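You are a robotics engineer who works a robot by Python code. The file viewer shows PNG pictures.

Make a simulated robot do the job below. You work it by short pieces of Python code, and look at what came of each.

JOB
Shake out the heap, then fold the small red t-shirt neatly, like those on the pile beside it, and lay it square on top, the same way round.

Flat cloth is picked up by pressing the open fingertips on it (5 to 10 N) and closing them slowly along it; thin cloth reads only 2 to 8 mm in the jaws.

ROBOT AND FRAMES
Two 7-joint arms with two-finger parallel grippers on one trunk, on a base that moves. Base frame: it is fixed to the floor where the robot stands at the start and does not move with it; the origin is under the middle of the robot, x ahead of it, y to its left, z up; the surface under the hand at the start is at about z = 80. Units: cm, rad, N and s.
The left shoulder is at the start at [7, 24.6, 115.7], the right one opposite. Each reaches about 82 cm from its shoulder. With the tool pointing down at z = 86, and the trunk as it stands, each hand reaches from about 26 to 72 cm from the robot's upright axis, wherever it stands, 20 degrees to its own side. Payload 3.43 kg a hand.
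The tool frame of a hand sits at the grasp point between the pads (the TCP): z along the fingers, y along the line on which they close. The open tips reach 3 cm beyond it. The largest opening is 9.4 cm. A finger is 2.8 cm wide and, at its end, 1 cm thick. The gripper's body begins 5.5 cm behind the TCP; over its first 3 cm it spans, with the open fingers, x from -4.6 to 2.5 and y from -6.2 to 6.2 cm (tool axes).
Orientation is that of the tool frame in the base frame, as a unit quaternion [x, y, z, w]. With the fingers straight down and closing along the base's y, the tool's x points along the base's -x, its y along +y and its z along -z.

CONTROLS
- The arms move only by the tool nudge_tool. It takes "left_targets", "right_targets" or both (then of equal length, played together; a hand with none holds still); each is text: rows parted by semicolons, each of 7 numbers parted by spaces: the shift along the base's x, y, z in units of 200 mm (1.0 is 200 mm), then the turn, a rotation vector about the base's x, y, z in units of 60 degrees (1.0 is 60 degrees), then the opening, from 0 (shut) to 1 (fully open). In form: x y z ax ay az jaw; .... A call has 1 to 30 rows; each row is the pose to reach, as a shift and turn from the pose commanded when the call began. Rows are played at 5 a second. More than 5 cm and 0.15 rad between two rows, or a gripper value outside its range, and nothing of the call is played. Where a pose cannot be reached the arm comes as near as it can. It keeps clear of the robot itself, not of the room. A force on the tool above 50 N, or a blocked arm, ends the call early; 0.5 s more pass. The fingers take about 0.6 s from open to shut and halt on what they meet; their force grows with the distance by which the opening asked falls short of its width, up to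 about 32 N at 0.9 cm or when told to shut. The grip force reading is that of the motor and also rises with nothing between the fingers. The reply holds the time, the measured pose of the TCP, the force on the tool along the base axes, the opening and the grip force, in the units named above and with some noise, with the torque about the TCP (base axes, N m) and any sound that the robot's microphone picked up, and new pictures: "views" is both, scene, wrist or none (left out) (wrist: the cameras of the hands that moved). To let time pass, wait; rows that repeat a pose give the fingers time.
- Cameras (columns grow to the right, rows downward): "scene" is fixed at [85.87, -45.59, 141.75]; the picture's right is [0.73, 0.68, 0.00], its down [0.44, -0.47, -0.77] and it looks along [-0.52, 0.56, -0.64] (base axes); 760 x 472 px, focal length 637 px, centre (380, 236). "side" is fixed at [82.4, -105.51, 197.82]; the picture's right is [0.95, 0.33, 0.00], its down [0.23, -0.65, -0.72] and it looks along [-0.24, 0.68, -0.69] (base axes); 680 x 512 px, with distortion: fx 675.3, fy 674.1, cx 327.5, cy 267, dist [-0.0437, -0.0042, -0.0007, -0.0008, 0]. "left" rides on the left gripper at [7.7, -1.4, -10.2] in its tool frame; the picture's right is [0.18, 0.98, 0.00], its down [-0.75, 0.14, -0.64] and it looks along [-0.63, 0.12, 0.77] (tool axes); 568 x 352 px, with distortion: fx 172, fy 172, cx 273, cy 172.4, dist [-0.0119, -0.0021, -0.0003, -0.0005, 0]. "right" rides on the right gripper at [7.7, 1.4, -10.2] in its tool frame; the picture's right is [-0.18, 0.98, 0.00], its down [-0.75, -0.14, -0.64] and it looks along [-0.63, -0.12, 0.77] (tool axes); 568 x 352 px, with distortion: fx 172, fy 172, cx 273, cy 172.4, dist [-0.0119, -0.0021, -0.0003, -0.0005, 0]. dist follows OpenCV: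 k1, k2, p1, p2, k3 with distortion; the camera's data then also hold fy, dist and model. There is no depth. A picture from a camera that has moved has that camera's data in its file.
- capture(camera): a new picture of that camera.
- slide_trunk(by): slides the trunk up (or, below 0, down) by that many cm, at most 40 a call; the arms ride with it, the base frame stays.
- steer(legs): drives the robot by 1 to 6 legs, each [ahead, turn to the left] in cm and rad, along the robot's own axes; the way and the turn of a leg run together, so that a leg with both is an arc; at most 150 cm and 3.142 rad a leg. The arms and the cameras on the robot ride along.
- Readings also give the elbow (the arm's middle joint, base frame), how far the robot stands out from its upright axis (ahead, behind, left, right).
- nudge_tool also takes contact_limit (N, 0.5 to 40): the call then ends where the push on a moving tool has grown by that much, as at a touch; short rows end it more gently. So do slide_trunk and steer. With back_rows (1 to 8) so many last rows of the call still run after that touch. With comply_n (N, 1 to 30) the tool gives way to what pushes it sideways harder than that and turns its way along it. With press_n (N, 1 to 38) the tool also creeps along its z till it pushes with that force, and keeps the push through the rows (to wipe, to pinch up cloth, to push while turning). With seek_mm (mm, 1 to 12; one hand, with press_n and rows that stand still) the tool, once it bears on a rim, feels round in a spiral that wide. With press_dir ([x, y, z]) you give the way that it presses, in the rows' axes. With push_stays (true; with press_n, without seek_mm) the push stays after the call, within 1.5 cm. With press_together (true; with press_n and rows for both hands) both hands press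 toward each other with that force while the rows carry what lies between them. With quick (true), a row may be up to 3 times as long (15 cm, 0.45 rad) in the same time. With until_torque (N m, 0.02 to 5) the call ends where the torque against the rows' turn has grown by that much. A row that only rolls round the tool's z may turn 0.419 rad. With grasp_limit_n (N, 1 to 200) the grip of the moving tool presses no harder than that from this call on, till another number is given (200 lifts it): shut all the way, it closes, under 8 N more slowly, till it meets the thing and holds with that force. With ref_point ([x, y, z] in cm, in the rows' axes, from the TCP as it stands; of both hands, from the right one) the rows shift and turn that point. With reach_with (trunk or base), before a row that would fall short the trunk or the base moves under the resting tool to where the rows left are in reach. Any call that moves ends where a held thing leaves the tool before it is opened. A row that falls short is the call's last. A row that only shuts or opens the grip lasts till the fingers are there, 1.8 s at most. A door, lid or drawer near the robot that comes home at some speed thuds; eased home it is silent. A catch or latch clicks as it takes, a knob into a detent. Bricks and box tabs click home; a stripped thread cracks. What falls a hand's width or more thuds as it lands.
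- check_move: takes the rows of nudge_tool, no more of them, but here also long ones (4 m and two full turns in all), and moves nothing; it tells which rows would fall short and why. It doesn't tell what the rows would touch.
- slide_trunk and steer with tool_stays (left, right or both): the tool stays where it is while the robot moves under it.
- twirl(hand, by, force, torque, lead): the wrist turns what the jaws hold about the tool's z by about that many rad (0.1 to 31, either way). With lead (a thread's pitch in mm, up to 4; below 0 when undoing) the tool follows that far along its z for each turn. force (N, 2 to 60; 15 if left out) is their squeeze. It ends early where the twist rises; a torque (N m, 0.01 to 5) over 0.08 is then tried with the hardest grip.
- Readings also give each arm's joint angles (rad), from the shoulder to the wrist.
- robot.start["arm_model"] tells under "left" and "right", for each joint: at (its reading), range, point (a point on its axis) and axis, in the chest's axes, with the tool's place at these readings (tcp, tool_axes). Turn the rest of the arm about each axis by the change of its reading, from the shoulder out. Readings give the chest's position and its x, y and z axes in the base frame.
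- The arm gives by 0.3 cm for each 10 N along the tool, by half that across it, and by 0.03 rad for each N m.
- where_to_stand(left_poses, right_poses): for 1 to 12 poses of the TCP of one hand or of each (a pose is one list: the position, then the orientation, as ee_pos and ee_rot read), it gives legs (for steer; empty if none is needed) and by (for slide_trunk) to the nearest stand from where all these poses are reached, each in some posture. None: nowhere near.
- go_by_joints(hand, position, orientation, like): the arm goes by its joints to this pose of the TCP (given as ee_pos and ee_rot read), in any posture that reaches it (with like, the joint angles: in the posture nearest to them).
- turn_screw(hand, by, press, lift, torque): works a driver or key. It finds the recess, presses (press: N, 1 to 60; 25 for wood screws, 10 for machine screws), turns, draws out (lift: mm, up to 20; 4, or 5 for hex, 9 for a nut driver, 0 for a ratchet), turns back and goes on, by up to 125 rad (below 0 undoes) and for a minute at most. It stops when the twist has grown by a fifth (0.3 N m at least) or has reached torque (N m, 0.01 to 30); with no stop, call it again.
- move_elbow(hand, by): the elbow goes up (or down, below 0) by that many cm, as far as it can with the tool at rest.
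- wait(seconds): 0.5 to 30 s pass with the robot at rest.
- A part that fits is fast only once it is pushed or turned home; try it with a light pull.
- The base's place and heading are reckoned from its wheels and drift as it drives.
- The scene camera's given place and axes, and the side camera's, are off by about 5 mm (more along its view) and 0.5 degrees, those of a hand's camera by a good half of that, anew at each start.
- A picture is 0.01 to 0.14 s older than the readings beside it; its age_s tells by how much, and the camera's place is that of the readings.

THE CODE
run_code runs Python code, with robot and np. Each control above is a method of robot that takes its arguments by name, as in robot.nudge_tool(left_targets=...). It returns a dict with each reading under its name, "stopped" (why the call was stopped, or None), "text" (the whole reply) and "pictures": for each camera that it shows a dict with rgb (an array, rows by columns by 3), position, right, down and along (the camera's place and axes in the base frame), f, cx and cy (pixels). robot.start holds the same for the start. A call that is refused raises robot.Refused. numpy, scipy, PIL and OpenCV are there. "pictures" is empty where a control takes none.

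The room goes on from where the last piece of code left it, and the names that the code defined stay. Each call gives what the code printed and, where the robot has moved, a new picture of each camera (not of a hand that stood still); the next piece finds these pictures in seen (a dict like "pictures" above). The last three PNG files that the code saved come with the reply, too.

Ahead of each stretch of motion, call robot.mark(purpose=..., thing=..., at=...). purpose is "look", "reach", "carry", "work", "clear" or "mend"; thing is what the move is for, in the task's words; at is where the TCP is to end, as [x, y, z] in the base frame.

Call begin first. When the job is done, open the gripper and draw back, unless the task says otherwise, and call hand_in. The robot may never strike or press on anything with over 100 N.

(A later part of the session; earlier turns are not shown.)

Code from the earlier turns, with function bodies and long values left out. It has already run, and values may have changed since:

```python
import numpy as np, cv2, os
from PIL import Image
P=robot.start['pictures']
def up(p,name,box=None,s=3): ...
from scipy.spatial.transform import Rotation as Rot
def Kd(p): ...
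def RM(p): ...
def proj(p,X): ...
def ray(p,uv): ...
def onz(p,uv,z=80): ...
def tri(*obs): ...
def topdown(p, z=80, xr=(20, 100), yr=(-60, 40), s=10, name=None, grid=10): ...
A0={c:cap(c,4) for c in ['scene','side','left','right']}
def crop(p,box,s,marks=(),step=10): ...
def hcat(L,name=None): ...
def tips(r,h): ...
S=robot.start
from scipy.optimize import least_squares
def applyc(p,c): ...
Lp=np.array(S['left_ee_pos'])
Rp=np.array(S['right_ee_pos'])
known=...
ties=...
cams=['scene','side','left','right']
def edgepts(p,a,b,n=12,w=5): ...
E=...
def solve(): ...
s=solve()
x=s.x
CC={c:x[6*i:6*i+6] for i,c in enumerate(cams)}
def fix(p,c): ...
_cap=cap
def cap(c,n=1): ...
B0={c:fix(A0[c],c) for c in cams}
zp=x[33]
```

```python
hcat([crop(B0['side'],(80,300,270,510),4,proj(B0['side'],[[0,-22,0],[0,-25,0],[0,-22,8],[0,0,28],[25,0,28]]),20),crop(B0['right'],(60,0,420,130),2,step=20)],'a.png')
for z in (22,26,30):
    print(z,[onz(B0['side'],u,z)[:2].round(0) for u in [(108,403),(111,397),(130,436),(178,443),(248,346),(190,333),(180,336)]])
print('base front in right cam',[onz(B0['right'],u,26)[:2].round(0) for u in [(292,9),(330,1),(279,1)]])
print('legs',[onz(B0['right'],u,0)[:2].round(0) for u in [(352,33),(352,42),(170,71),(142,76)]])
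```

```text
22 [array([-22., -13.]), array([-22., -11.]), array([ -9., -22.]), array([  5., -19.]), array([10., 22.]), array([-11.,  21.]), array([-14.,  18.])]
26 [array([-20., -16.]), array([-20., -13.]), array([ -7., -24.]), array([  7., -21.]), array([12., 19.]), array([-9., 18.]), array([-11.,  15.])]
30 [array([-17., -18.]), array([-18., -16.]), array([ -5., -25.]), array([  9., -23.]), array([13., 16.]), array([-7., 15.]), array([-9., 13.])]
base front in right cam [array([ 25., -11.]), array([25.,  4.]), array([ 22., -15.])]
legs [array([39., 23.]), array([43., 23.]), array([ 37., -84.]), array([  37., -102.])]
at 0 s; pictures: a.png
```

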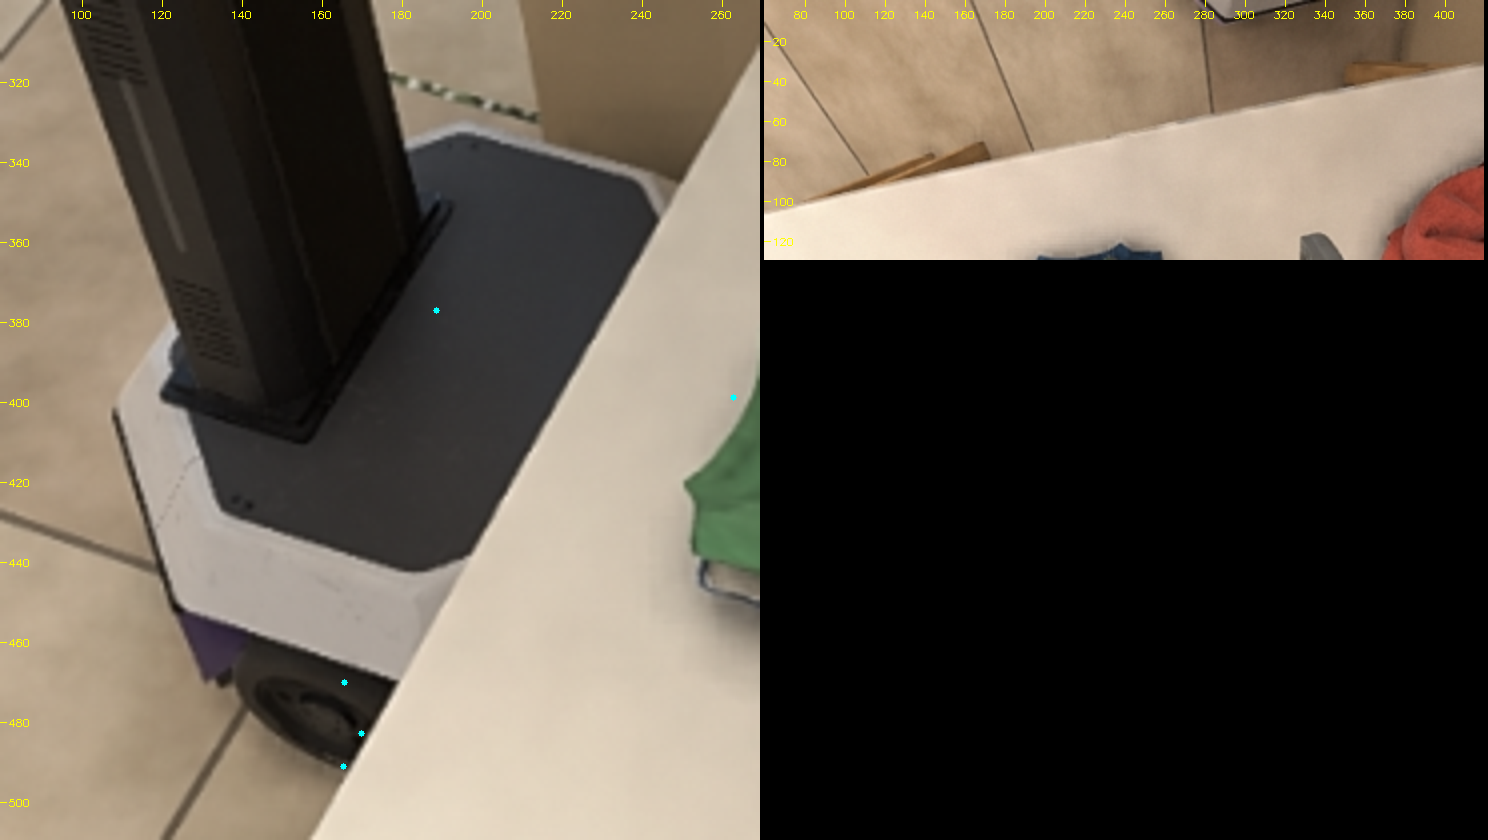

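```python
def brief(r):
    print('t',r.get('time'),'stopped',r.get('stopped'))
    for h in ('left','right'):
        if h+'_ee_pos' in r:
            print(h,r[h+'_ee_pos'],r[h+'_ee_rot'],'F',r.get(h+'_force'),'w',r.get(h+'_gripper_width'),'gf',r.get(h+'_gripper_force'),'elb',r.get(h+'_elbow'),'q',r.get(h+'_joint angles'))
    print(r.get('robot x, y, heading'),r.get('stands out'),r.get('chest position'))
robot.mark(purpose='reach',thing='the heap (red t-shirt)',at=[69,7,112])
r=robot.steer(legs=[[4,-0.9],[11,0],[4,0.9]])
print(r['text']); ST=r
```

```text
time: 6.1
left_ee_pos: [69.47, 6.08, 112.41]
left_ee_rot: [0.0, 1.0, 0.0, 0.0]
left_force: [0.3, -0.1, 0.3]
left_torque: [0.02, 0.04, -0.01]
left_gripper_width: 9.4
left_gripper_force: 0.1
left_joint angles: [2.604, 0.127, 0.311, 1.408, 0.155, -1.491, 0.73]
left_elbow: [38.0, 14.9, 139.1]
right_ee_pos: [50.8, -33.26, 108.05]
right_ee_rot: [-0.001, 1.0, 0.001, -0.001]
right_force: [0.6, 0.3, -0.1]
right_torque: [-0.04, 0.1, -0.01]
right_gripper_width: 9.4
right_gripper_force: 0.1
right_joint angles: [2.628, 1.0, 0.836, 2.258, -0.51, -1.728, 1.546]
right_elbow: [31.2, -60.3, 130.01]
trunk travel left (down, up): [-73.7, 10.3]
robot x, y, heading: [13.95, -12.49, 0.0]
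stands out: [62.0, 27.0, 34.0, 55.0]
chest position: [13.82, -12.53, 115.74]
chest axes: [[1.0, -0.0002, 0.0001], [0.0002, 1.0, 0.0005], [-0.0001, -0.0005, 1.0]]
at 6 s; pictures: scene, right, left, side
```

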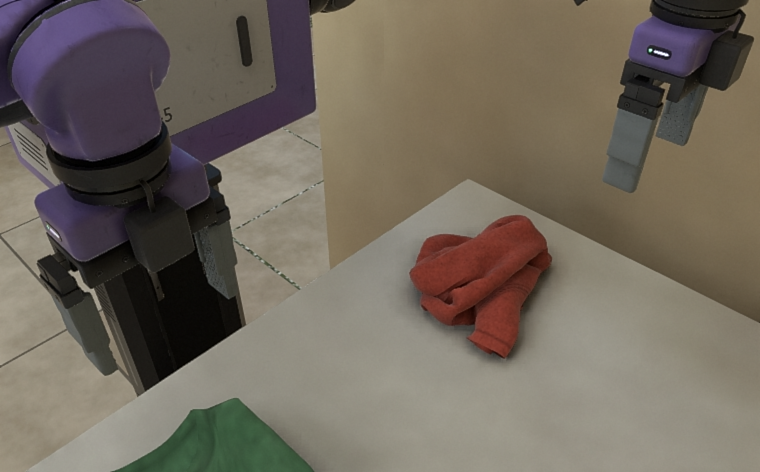

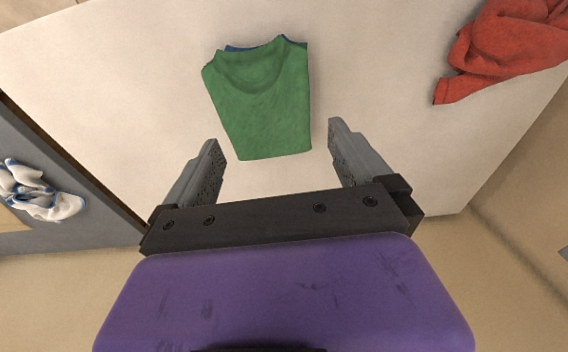

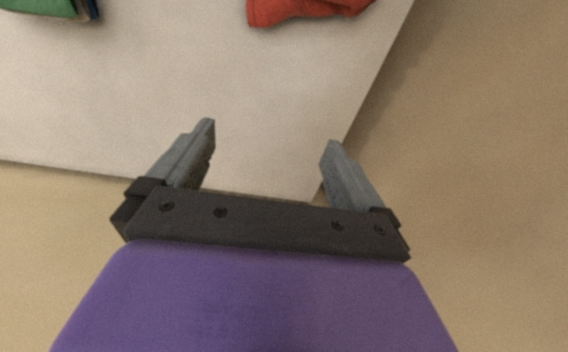

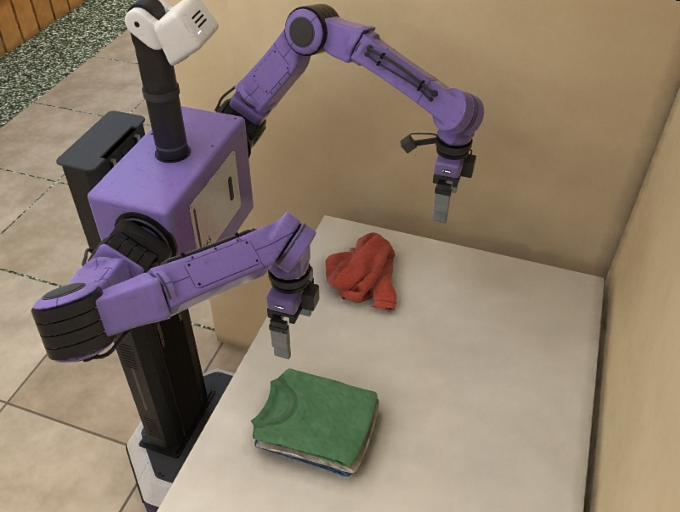

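```python
A1={c:_cap(c,4) for c in cams}; B1={c:fix(A1[c],c) for c in cams}; S1=ST
hcat([crop(B1['scene'],(590,110,710,205),6,proj(B1['scene'],tips(ST,'left'))),crop(B1['scene'],(60,270,260,390),3.5,proj(B1['scene'],tips(ST,'right'))),crop(B1['side'],(420,175,470,235),8,proj(B1['side'],tips(ST,'left'))),crop(B1['side'],(262,305,322,370),8,proj(B1['side'],tips(ST,'right')))],'a.png')
hcat([crop(B1['right'],(190,25,325,170),5),crop(B1['right'],(420,0,568,120),5)],'b.png')
hcat([topdown(B1['right'],85.3,(35,75),(-55,-15),14,grid=5),topdown(B1['right'],81,(35,75),(-10,30),14,grid=5),topdown(B1['left'],81,(35,75),(-10,30),14,grid=5)],'c.png');
```

```text
at 6 s; pictures: b.png, c.png
```

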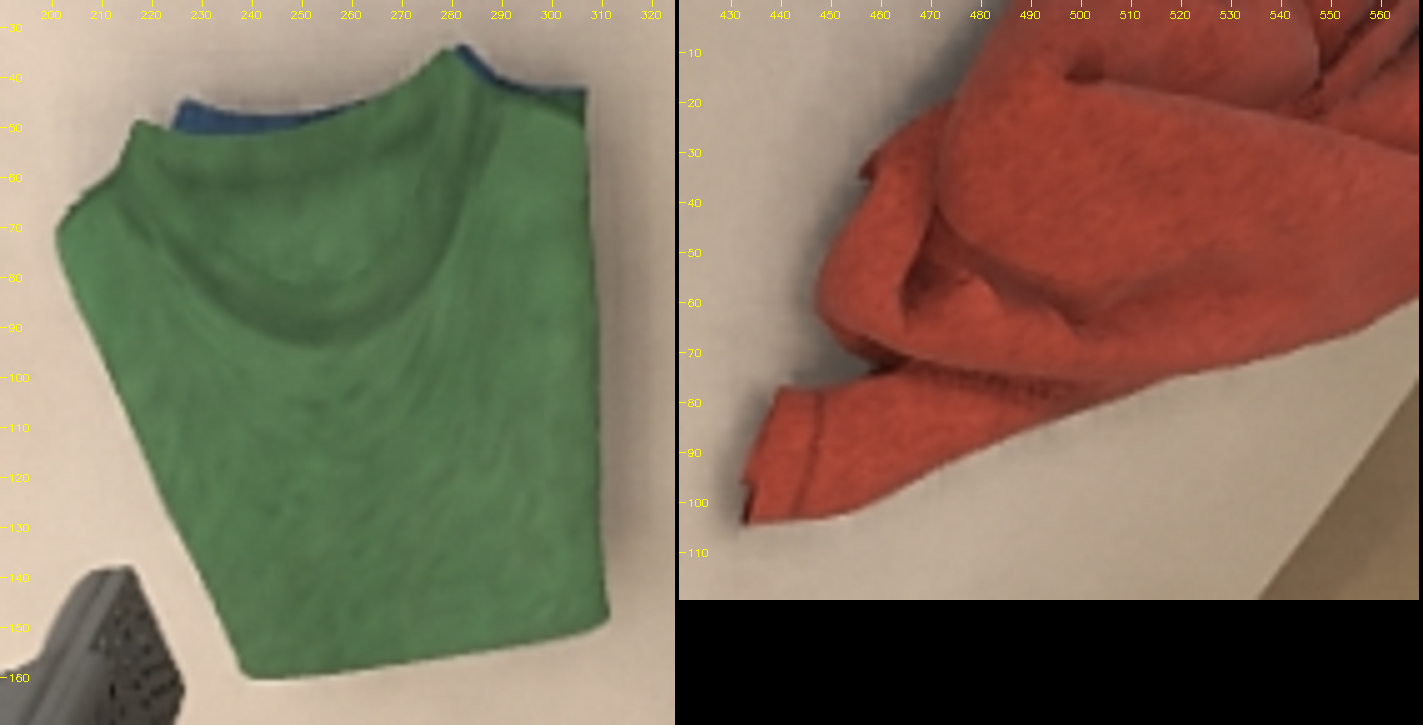

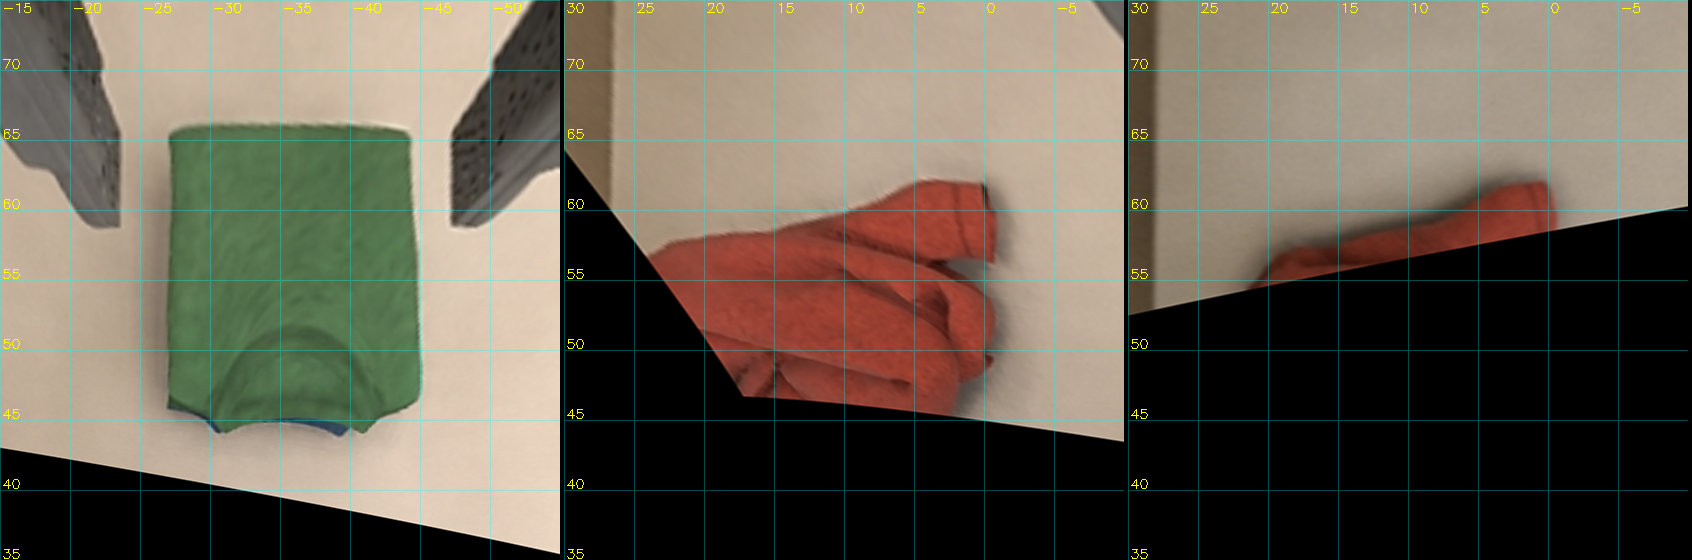

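View /workdir/runs/start0/a.png

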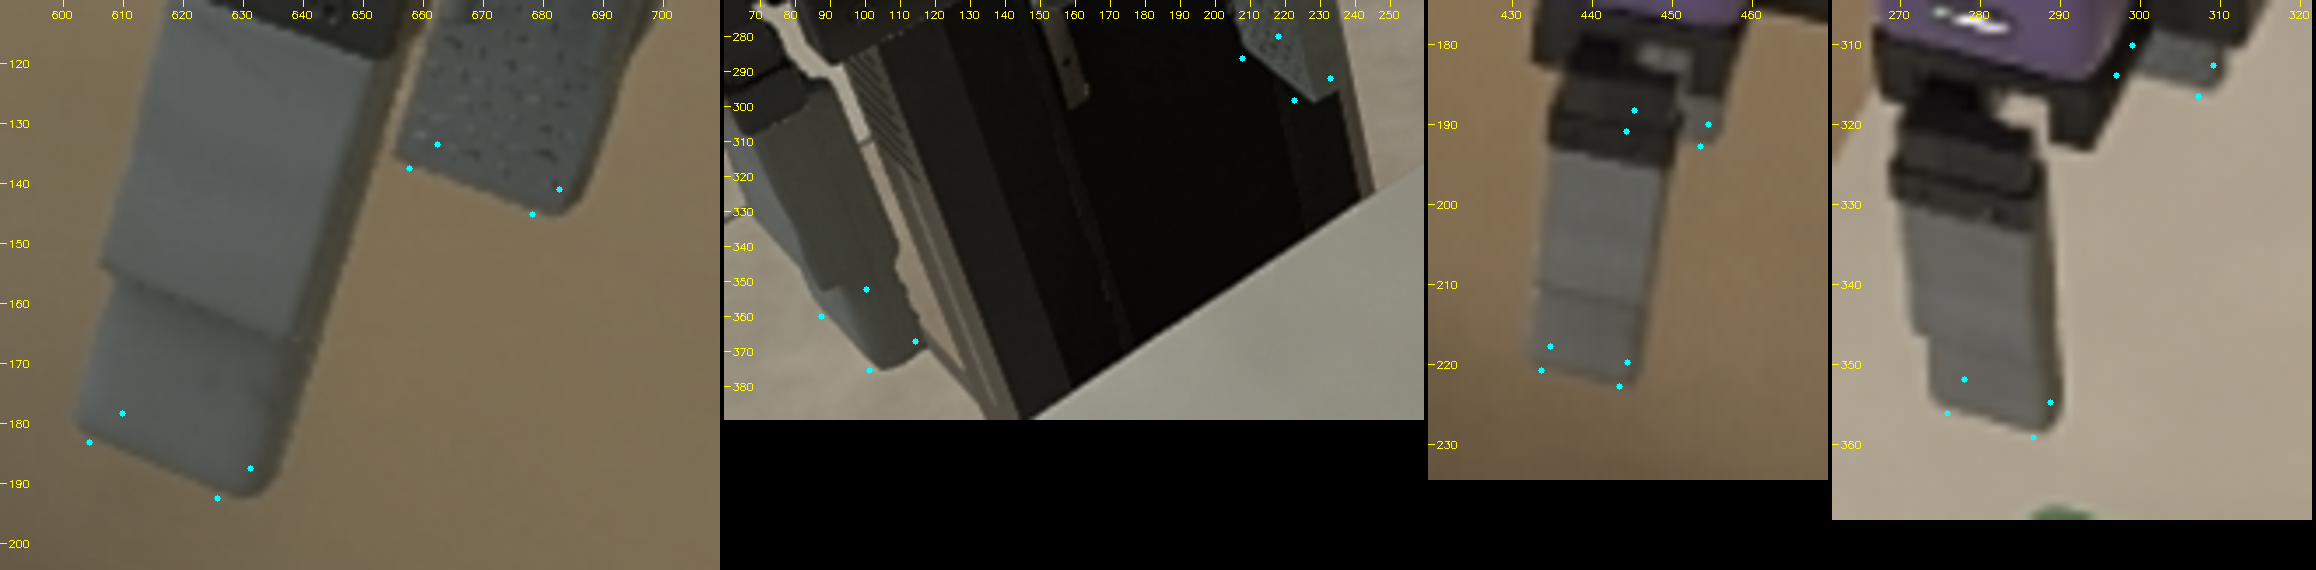

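```python
from scipy.spatial.transform import Slerp
from scipy.interpolate import PchipInterpolator, CubicSpline
RD=Rot.from_quat([0,1,0,0])
def ori(yaw=0,pitch=0,roll=0):
    # tool down, then: roll about base x, pitch (fingers ahead, +) , yaw about z ; degrees
    return Rot.from_euler('z',yaw,degrees=True)*Rot.from_euler('y',-pitch,degrees=True)*Rot.from_euler('x',roll,degrees=True)*RD
JAW={'left':1.,'right':1.}
def pose(h): return np.array(ST[h+'_ee_pos'],float),Rot.from_quat(ST[h+'_ee_rot'])
def dense(h,W,m=400):
    p0,R0=pose(h); Ps=[p0];Rs=[R0];Js=[JAW[h]]
    for w in W:
        w=list(w)+[None]*(3-len(w))
        Ps.append(Ps[-1] if w[0] is None else np.array(w[0],float)); Rs.append(Rs[-1] if w[1] is None else w[1]); Js.append(Js[-1] if w[2] is None else w[2])
    return np.array(Ps),Rs,np.array(Js)
def plan(paths,v=4.2,w=.125,ease=True,n=None):
    D={h:dense(h,W) for h,W in paths.items()}
    k=len(next(iter(D.values()))[0]); seg=np.zeros(k-1)
    for h,(Ps,Rs,Js) in D.items():
        assert len(Ps)==k
        seg=np.maximum(seg,[max(np.linalg.norm(Ps[i+1]-Ps[i])/v,(Rs[i+1]*Rs[i].inv()).magnitude()/w,abs(Js[i+1]-Js[i])/.35,.05) for i in range(k-1)])
    T=np.r_[0,np.cumsum(seg)]
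    N=n or int(np.ceil(T[-1]+(1.5 if ease else 0)))
    while True:
        sp=np.ones(N)
        if ease and N>=4: sp[0]=.55;sp[-1]=.35;sp[-2]=.75
        t=np.minimum(np.cumsum(sp)/sp.sum()*T[-1],T[-1]); out={}; ok=True
        for h,(Ps,Rs,Js) in D.items():
            p=PchipInterpolator(T,Ps)(t); R=Slerp(T,Rot.concatenate(Rs))(t); j=np.interp(t,T,Js)
            out[h]=[(p[i],R[i],j[i]) for i in range(N)]
            pp=np.vstack([Ps[:1],p]); RR=Rot.concatenate([Rs[0],R])
            if np.linalg.norm(np.diff(pp,axis=0),axis=1).max()>4.9 or (RR[1:]*RR[:-1].inv()).magnitude().max()>.147: ok=False
        if ok: return out
        N+=1
def txt(h,rows):
    p0,R0=pose(h)
    return '; '.join(' '.join('%.4f'%a for a in [*((np.array(p)-p0)/20),*((R*R0.inv()).as_rotvec()/(np.pi/3)),min(1,max(0,j))]) for p,R,j in rows)
def chk(pl):
    N=len(next(iter(pl.values()))); idx=np.unique(np.linspace(0,N-1,min(N,30)).round().astype(int))
    return robot.check_move(**{h+'_targets':txt(h,[rows[i] for i in idx]) for h,rows in pl.items()})['text']
def play(pl,quiet=False,**kw):
    global ST
    N=len(next(iter(pl.values()))); parts=int(np.ceil(N/30)); b=np.linspace(0,N,parts+1).round().astype(int)
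    for a,c in zip(b[:-1],b[1:]):
        r=robot.nudge_tool(**{h+'_targets':txt(h,rows[a:c]) for h,rows in pl.items()},**{'views':'none',**kw})
        ST={**ST,**r}
        for h,rows in pl.items(): JAW[h]=rows[c-1][2]
        if r['stopped']: break
    if not quiet: brief(r)
    extra=[l for l in r['text'].split('\n') if not l.startswith(('time','left_','right_','trunk travel','robot x','stands out','chest '))]
    if extra: print(extra)
    return r
def go(left=None,right=None,v=4.2,w=.125,n=None,check=True,**kw):
    pl=plan({h:W for h,W in(('left',left),('right',right)) if W},v,w,n=n)
    if check:
        c=chk(pl)
        if 'every row is in reach' not in c: print('NOT MOVED:',c); return None
    return play(pl,**kw)
robot.mark(purpose='reach',thing='the sleeve of the red t-shirt in the heap',at=[59.3,2,84.5])
r=go(left=[([60.5,2.5,95],ori(),.8),([59.3,2,84.8],ori(),.75)])
```

```text
t 8.2 stopped None
left [59.36, 2.0, 84.81] [0.0, 1.0, 0.0, 0.0] F [1.0, 0.1, 1.1] w 7.12 gf 0.1 elb [44.2, 9.5, 132.9] q [2.304, -0.066, 0.246, 1.89, -0.199, -0.51, 0.646]
right [50.83, -33.23, 108.06] [0.0, 1.0, 0.0, -0.001] F [0.2, 0.2, 0.1] w 9.4 gf 0.1 elb [31.1, -60.3, 130.0] q [2.63, 0.998, 0.838, 2.257, -0.508, -1.73, 1.546]
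[13.95, -12.49, 0.0] [51.0, 27.0, 31.0, 55.0] [13.87, -12.48, 115.69]
["left joints allow a turn about the tool's z of: [4.538, -1.396]"]
at 8 s; pictures: scene, left, side
```

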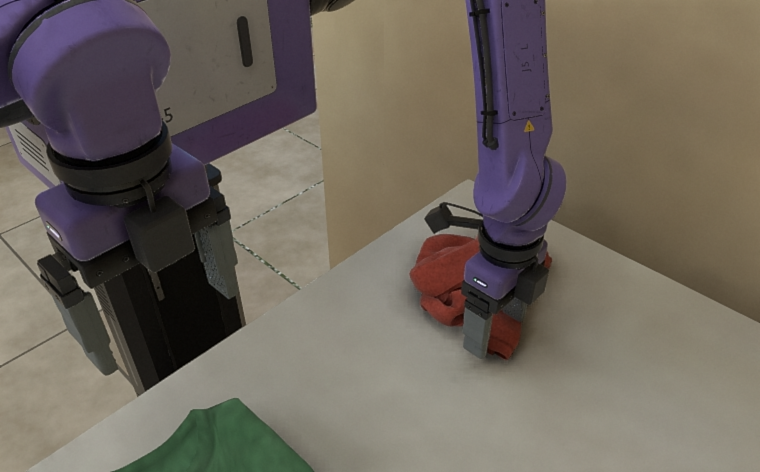

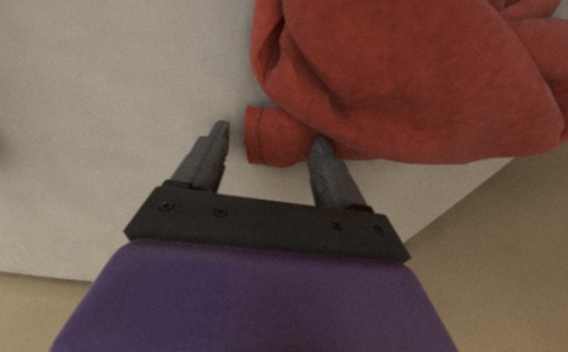

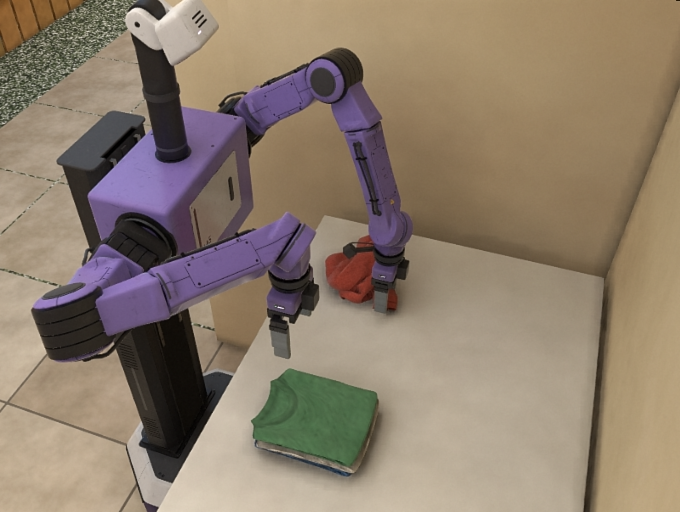

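```python
def pinch(hands,press=7,pre=4,n=8,shift=None,**kw):
    pl={}
    for h in hands:
        p,R=pose(h); j0=JAW[h]; d=np.array(shift[h],float) if shift and h in shift else np.zeros(3)
        pl[h]=[(p,R,j0)]*pre+[(p+d*(i+1)/n,R,j0*(1-(i+1)/n)) for i in range(n)]+[(p+d,R,0.)]
    return play(pl,press_n=press,**kw)
robot.mark(purpose='reach',thing='the sleeve of the red t-shirt in the heap',at=[59.3,2,83])
r=pinch(['left'],7,pre=6)
print(r['text'])
```

```text
t 18.0 stopped None
left [59.34, 2.06, 83.49] [0.0, 1.0, 0.001, -0.002] F [0.5, 0.9, 7.3] w 0.76 gf 28.0 elb [44.9, 9.2, 131.9] q [2.262, -0.079, 0.236, 1.868, -0.204, -0.49, 0.637]
right [50.74, -33.24, 108.08] [0.0, 1.0, 0.001, 0.0] F [0.4, 0.2, -0.2] w 9.4 gf 0.0 elb [31.1, -60.3, 130.0] q [2.628, 0.998, 0.836, 2.257, -0.508, -1.728, 1.546]
[13.95, -12.49, 0.0] [51.0, 27.0, 31.0, 55.0] [13.76, -12.5, 115.69]
["left joints allow a turn about the tool's z of: [4.538, -1.571]"]
time: 18.0
left_ee_pos: [59.34, 2.06, 83.49]
left_ee_rot: [0.0, 1.0, 0.001, -0.002]
left_force: [0.5, 0.9, 7.3]
left_mean force: [0.43, 0.25, 4.76]
left_torque: [0.07, 0.15, 0.0]
left_gripper_width: 0.76
left_gripper_force: 28.0
left_joint angles: [2.262, -0.079, 0.236, 1.868, -0.204, -0.49, 0.637]
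left_elbow: [44.9, 9.2, 131.9]
right_ee_pos: [50.74, -33.24, 108.08]
right_ee_rot: [0.0, 1.0, 0.001, 0.0]
right_force: [0.4, 0.2, -0.2]
right_mean force: [0.41, 0.21, -0.06]
right_torque: [-0.04, 0.08, -0.01]
right_gripper_width: 9.4
right_gripper_force: 0.0
right_joint angles: [2.628, 0.998, 0.836, 2.257, -0.508, -1.728, 1.546]
right_elbow: [31.1, -60.3, 130.0]
left joints allow a turn about the tool's z of: [4.538, -1.571]
trunk travel left (down, up): [-73.7, 10.3]
robot x, y, heading: [13.95, -12.49, 0.0]
stands out: [51.0, 27.0, 31.0, 55.0]
chest position: [13.76, -12.5, 115.69]
chest axes: [[1.0, -0.0007, 0.0007], [0.0007, 1.0, 0.0002], [-0.0007, -0.0002, 1.0]]
at 18 s; pictures: scene, left, side
```

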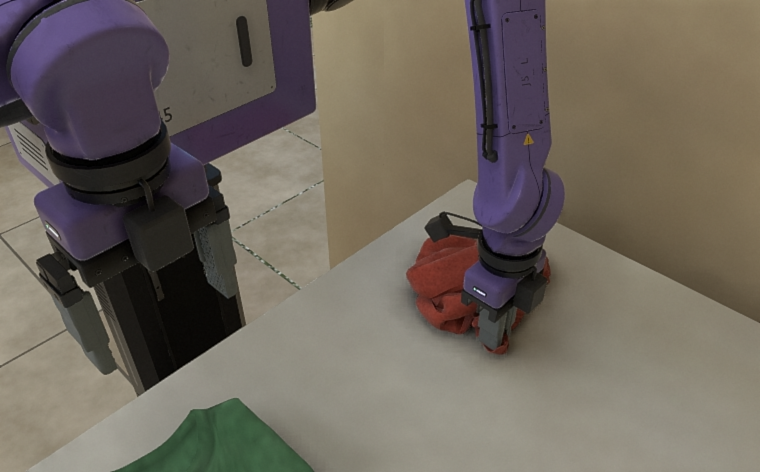

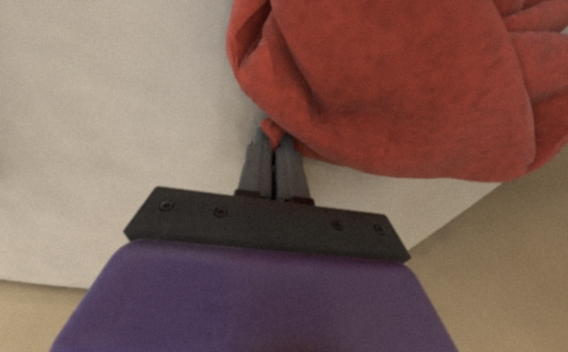

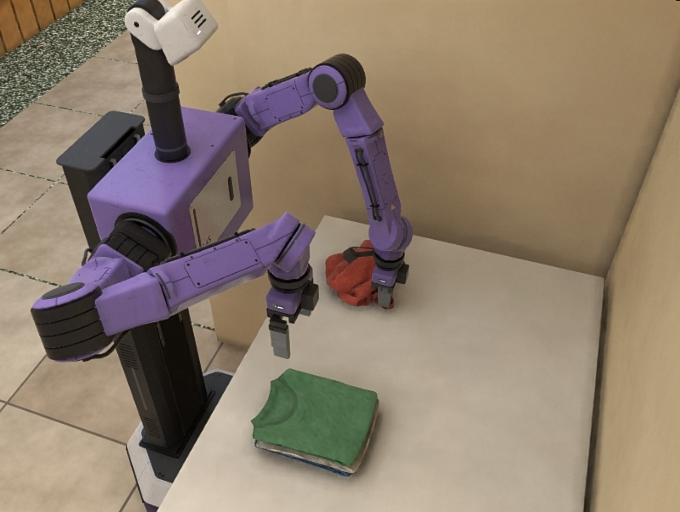

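```python
AM=robot.start['arm_model']
def fk(h,q,chest=None):
    m=AM[h]; chest=np.array(ST['chest position'] if chest is None else chest); Rc=np.array(ST['chest axes']).T
    R=np.eye(3);t=np.zeros(3);pts=[];ax=[]
    for i in range(7):
        p=np.array(m['point'][i]);a=np.array(m['axis'][i]);a/=np.linalg.norm(a)
        pts.append(Rc@(R@p+t)+chest);ax.append(Rc@R@a)
        Ri=Rot.from_rotvec(a*(q[i]-m['at'][i])).as_matrix()
        t=R@(p-Ri@p)+t;R=R@Ri
    return Rc@(R@np.array(m['tcp'])+t)+chest,Rot.from_matrix(Rc@R@np.array(m['tool_axes']).T),np.array(pts),np.array(ax)
def ikstep(h,q,p,R,chest=None,it=25):
    q=np.array(q,float); lim=np.array(AM[h]['range'])
    for _ in range(it):
        x,Rx,pts,ax=fk(h,q,chest); e=np.r_[(p-x)/30,(R*Rx.inv()).as_rotvec()]
        if np.linalg.norm(e)<1e-3: break
        J=np.vstack([np.cross(ax,x-pts).T/30,ax.T]); free=np.ones(7)
        for _ in range(3):
            Jf=J*free; dq=Jf.T@np.linalg.solve(Jf@Jf.T+1e-3*np.eye(6),e)
            bad=((q+dq>lim[:,1]-.05)&(dq>0))|((q+dq<lim[:,0]+.05)&(dq<0))
            if not bad.any(): break
            free[bad]=0
        q=q+dq*min(1,.2/max(1e-9,np.abs(dq).max()))
    return q,np.linalg.norm(e[:3])*30
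def sim(pl,q0=None,chest=None,every=3):
    for h,rows in pl.items():
        q=np.array(ST[h+'_joint angles'] if q0 is None else q0[h])
        for i,(p,R,j) in enumerate(rows):
            q,e=ikstep(h,q,p,R,chest)
            if i%every==0 or i==len(rows)-1: print(h,i,np.round(p,0),'elb',fk(h,q,chest)[2][3].round(0),'q',q.round(2),'err %.1f'%e)
q=np.array(S1['left_joint angles'])
for t in np.linspace(0,1,10): q,e=ikstep('left',q,np.array([69.5,6.1,112.4])*(1-t)+t*np.array([59.3,2,84.8]),RD)
print(q.round(2),fk('left',q)[2][3])
for W in ([([60,2,100],ori(0,0)),([62,0,138],ori(0,30))],[([60,2,100],ori(0,0)),([64,0,138],ori(0,0))],[([60,2,100],ori(0,10)),([64,0,138],ori(-10,60))]):
    pl=plan({'left':W}); print(chk(pl)); sim(pl)
```

```text
[ 2.3  -0.06  0.25  1.89 -0.2  -0.51  0.65] [ 44.16179291   9.53667433 132.80992031]
every row is in reach
left 0 [59.  2. 86.] elb [ 44.  10. 133.] q [ 2.32 -0.06  0.25  1.89 -0.19 -0.54  0.64] err 0.0
left 3 [60.  2. 98.] elb [ 38.  12. 139.] q [ 2.62  0.04  0.32  1.94 -0.06 -0.86  0.7 ] err 0.0
left 6 [ 60.   2. 110.] elb [ 30.  14. 143.] q [ 2.9   0.1   0.36  1.93  0.02 -1.07  0.76] err 0.0
left 9 [ 61.   1. 122.] elb [ 30.  23. 141.] q [ 2.89  0.44  0.7   1.8  -0.29 -1.46  1.21] err 0.0
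left 12 [ 62.   0. 134.] elb [ 29.  22. 142.] q [ 2.91  0.42  0.87  1.54 -0.26 -1.7   1.28] err 0.0
left 14 [ 62.   0. 138.] elb [ 29.  21. 142.] q [ 2.91  0.38  0.91  1.41 -0.24 -1.77  1.28] err 0.0
every row is in reach
left 0 [59.  2. 86.] elb [ 44.  10. 133.] q [ 2.32 -0.06  0.25  1.89 -0.19 -0.54  0.64] err 0.0
left 3 [60.  2. 98.] elb [ 38.  13. 139.] q [ 2.62  0.04  0.32  1.94 -0.06 -0.86  0.7 ] err 0.0
left 6 [ 61.   2. 110.] elb [ 33.  14. 142.] q [ 2.82  0.11  0.37  1.82  0.11 -1.26  0.79] err 0.0
left 9 [ 62.   1. 122.] elb [ 31.  14. 143.] q [ 2.88  0.1   0.4   1.53  0.32 -1.7   0.92] err 0.0
left 12 [ 63.   0. 134.] elb [ 33.  11. 142.] q [ 2.78  0.01  0.43  1.01  0.66 -2.28  1.19] err 0.0
left 14 [ 64.  -0. 138.] elb [ 37.   9. 140.] q [ 2.65 -0.05  0.45  0.65  0.98 -2.71  1.5 ] err 0.0
every row is in reach
left 0 [59.  2. 86.] elb [ 44.   9. 134.] q [ 2.33 -0.07  0.25  1.91 -0.2  -0.5   0.64] err 0.0
left 3 [60.  2. 98.] elb [ 36.  11. 141.] q [ 2.7  -0.01  0.3   2.05 -0.15 -0.63  0.68] err 0.0
left 6 [ 61.   2. 110.] elb [ 30.  22. 142.] q [ 2.89  0.39  0.52  2.12 -0.65 -0.89  1.16] err 0.0
left 9 [ 62.   1. 122.] elb [ 28.  28. 139.] q [ 2.91  0.66  0.79  2.07 -0.86 -1.18  1.35] err 0.0
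left 12 [ 63.   0. 134.] elb [ 28.  29. 138.] q [ 2.91  0.7   0.97  1.91 -0.97 -1.24  1.31] err 0.0
left 14 [ 64.  -0. 138.] elb [ 28.  28. 139.] q [ 2.91  0.68  1.01  1.84 -1.01 -1.21  1.27] err 0.0
at 18 s; pictures: scene, side
```

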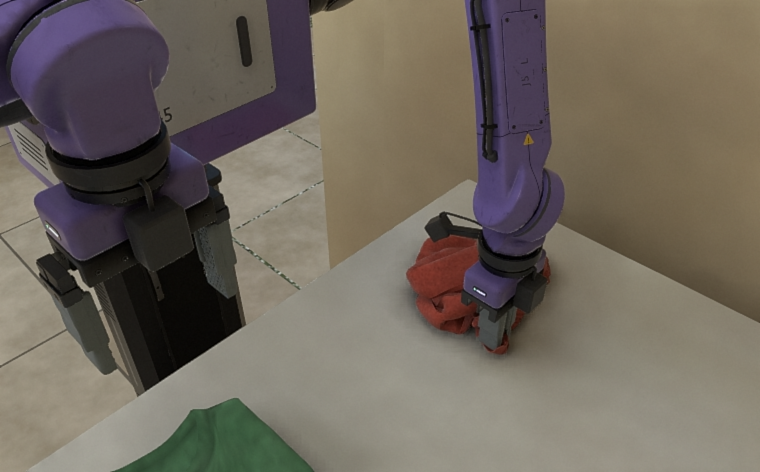

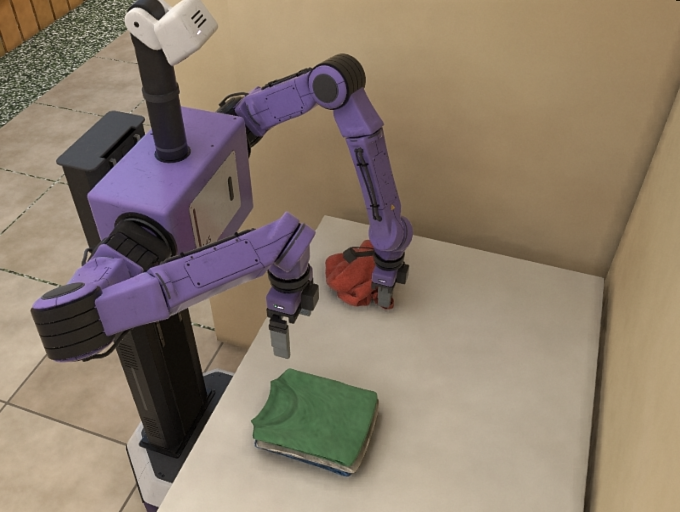

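```python
W=[([60,2,98],ori(0,0)),([64,2,120],ori(0,10)),([65,2,141],ori(0,32))]
pl=plan({'left':W}); print(chk(pl)); sim(pl)
robot.mark(purpose='work',thing='lift the heap to shake it out',at=[65,2,141])
r=go(left=W)
```

```text
every row is in reach
left 0 [59.  2. 86.] elb [ 44.  10. 133.] q [ 2.32 -0.06  0.25  1.89 -0.19 -0.54  0.64] err 0.0
left 3 [60.  2. 98.] elb [ 38.  12. 139.] q [ 2.62  0.04  0.32  1.93 -0.06 -0.86  0.7 ] err 0.0
left 6 [ 62.   2. 109.] elb [ 32.  14. 142.] q [ 2.83  0.1   0.35  1.84  0.04 -1.13  0.75] err 0.0
left 9 [ 64.   2. 121.] elb [ 30.  17. 143.] q [ 2.89  0.21  0.47  1.62  0.02 -1.45  0.92] err 0.0
left 12 [ 65.   2. 133.] elb [ 30.  19. 142.] q [ 2.9   0.32  0.7   1.42 -0.13 -1.66  1.1 ] err 0.0
left 15 [ 65.   2. 141.] elb [ 29.  18. 143.] q [ 2.91  0.29  0.78  1.22 -0.16 -1.76  1.11] err 0.0
t 21.7 stopped None
left [65.04, 2.01, 140.76] [0.0, 0.961, -0.002, 0.276] F [-0.8, 0.5, -1.5] w 0.76 gf 27.7 elb [29.1, 18.5, 143.0] q [2.922, 0.291, 0.764, 1.239, -0.157, -1.737, 1.103]
right [50.82, -33.21, 108.03] [0.0, 1.0, 0.0, -0.001] F [0.0, -0.1, -0.4] w 9.4 gf 0.0 elb [31.1, -60.3, 130.1] q [2.627, 0.998, 0.836, 2.258, -0.511, -1.726, 1.546]
[13.95, -12.49, 0.0] [54.0, 27.0, 39.0, 55.0] [13.86, -12.47, 115.77]
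["left joints allow a turn about the tool's z of: [5.061, -1.92]"]
at 22 s; pictures: scene, left, side
```

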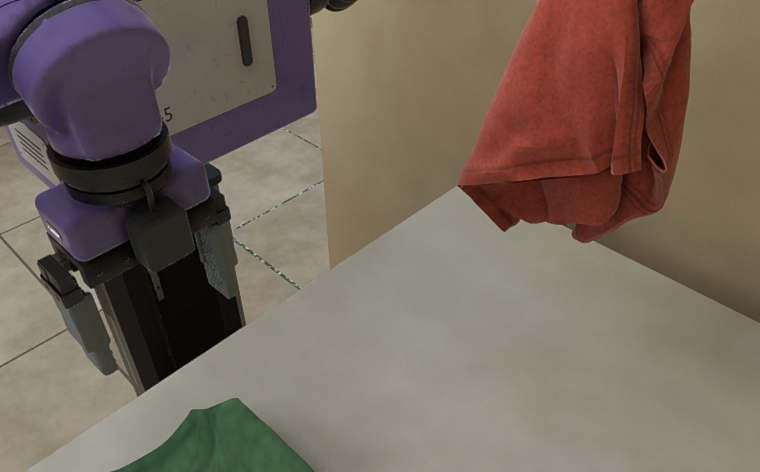

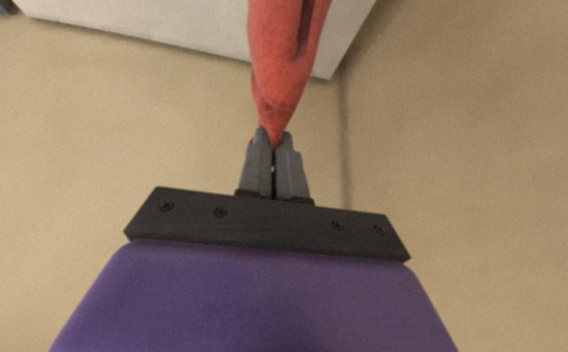

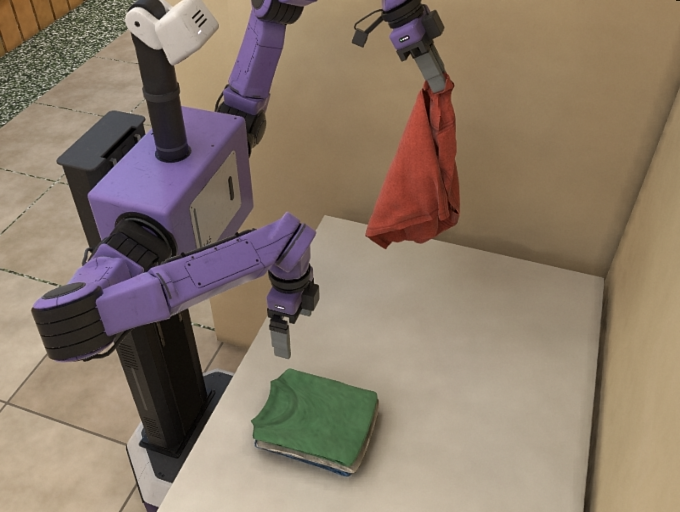

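```python
p,R=pose('left')
rows=[]
for i in range(3):
    rows+=[(p+[0,-1.5,-12],R,0.)]*2+[(p+[0,0,0],R,0.)]*2
rows+=[(p+[0,0,-3],R,0.),(p+[0,0,-5],R,0.),(p+[0,0,-5],R,0.)]
robot.mark(purpose='work',thing='shake out the heap',at=list(p+[0,0,-5]))
r=play({'left':rows},quick=True)
r=robot.wait(seconds=1.5); ST={**ST,**r}
B={c:cap(c,3) for c in cams}
hcat([crop(B['side'],(340,60,490,290),4,step=20),crop(B['scene'],(430,0,730,320),3,step=20)],'a.png');
```

```text
t 26.8 stopped None
left [65.03, 1.91, 135.73] [0.0, 0.961, -0.002, 0.276] F [-0.1, 0.5, -0.3] w 0.76 gf 27.5 elb [32.1, 23.6, 140.1] q [2.766, 0.494, 1.03, 1.456, -0.454, -1.752, 1.316]
right [50.83, -33.21, 108.04] [0.0, 1.0, 0.001, -0.001] F [0.2, 0.9, 0.3] w 9.4 gf 0.0 elb [31.1, -60.3, 130.1] q [2.627, 1.0, 0.836, 2.258, -0.511, -1.726, 1.546]
[13.95, -12.49, 0.0] [54.0, 27.0, 44.0, 55.0] [13.87, -12.47, 115.77]
["left joints allow a turn about the tool's z of: [5.061, -1.92]"]
at 30 s; pictures: scene, left, side, a.png
```

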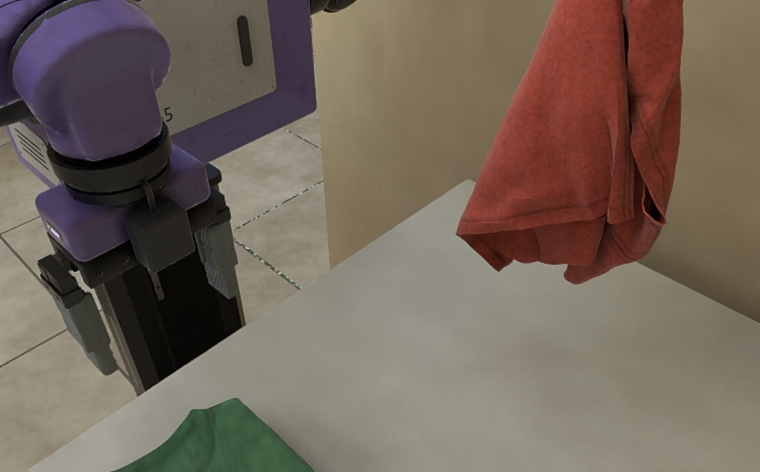

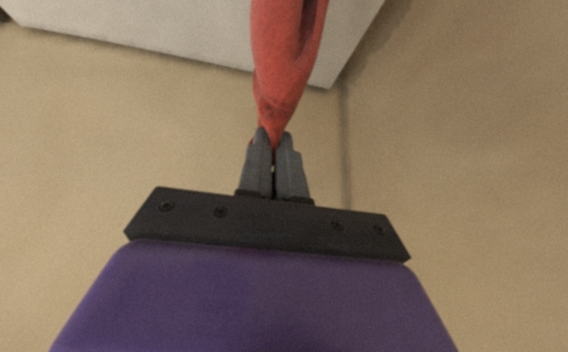

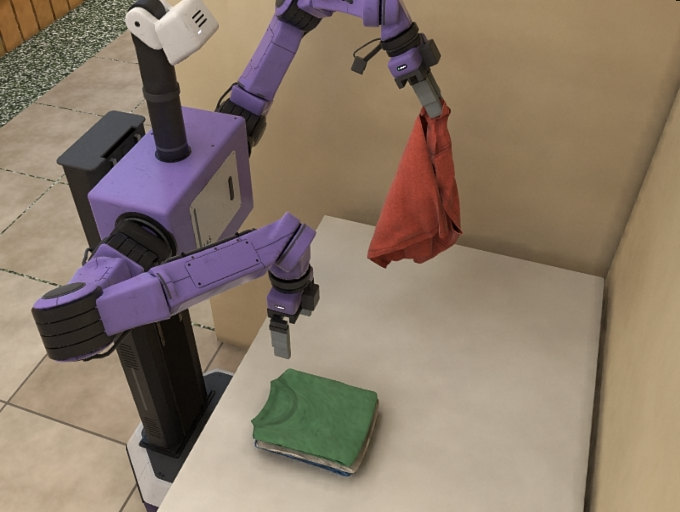

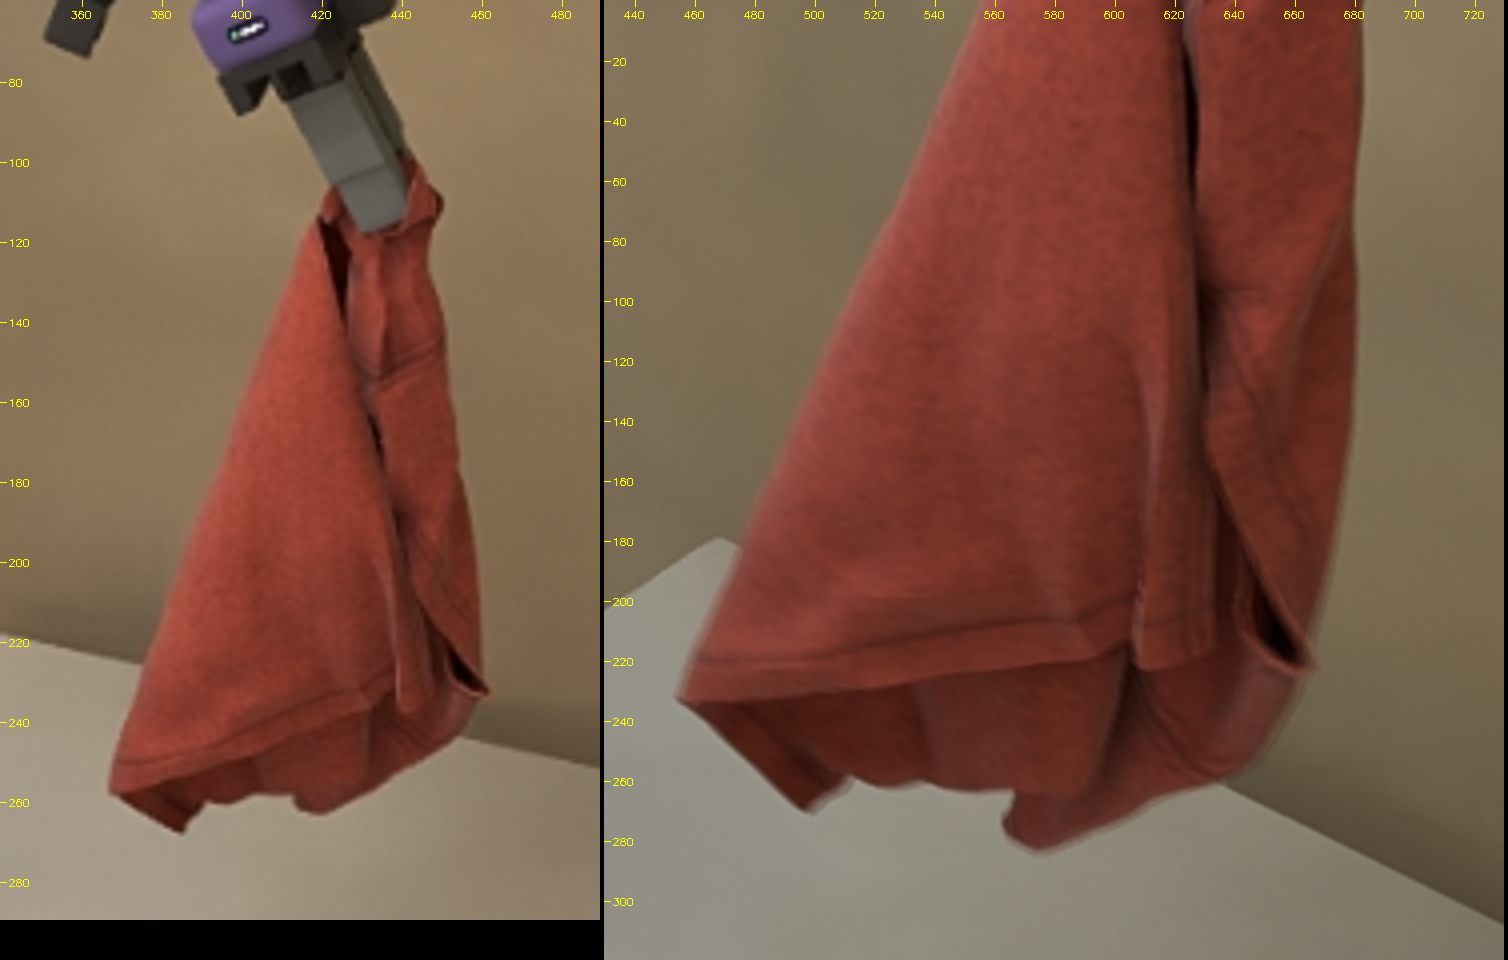

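```python
def enh(im,g=1.0):
    l=im.astype(np.float32)[...,0]*.6+im.astype(np.float32)[...,1]*.4
    b=cv2.GaussianBlur(l,(0,0),25); l2=cv2.GaussianBlur(l,(0,0),1.5)
    o=np.clip(128+(l2/(b+5)-1)*330*g,0,255).astype(np.uint8); return np.dstack([o]*3)
B={c:cap(c,1) for c in cams}
a=crop(B['scene'],(540,0,700,300),3.6,step=20); b=crop(B['side'],(405,90,475,275),6,step=10)
hcat([a,enh(a),b,enh(b)],'a.png')
hcat([crop(B['left'],(220,0,360,180),5,step=20),crop(B['right'],(400,100,568,352),3,step=20)],'b.png')
for nme,u,v in [('hem left',(455,233),(367,257.5)),('hem low',(497,270),(385.5,267.5)),('hem corner',(620,220),(443,236)),('collar tip',(665,222),(462,232)),('sleeve',(573,283),(419,263)),('seam',(636,260),(443,251))]:
    print(nme,tri((B['scene'],u),(B['side'],v)))
```

```text
hem left (array([55.94, -3.4 , 98.91]), [0.09, 0.09])
hem low (array([59.22,  0.67, 93.11]), [0.0, 0.0])
hem corner (array([ 71.  ,  -0.96, 107.34]), [0.19, 0.19])
collar tip (array([ 74.53,  -0.79, 109.08]), [0.03, 0.03])
sleeve (array([65.59,  6.76, 90.99]), [0.04, 0.04])
seam (array([70.84,  7.01, 96.9 ]), [0.77, 0.77])
at 30 s; pictures: b.png
```

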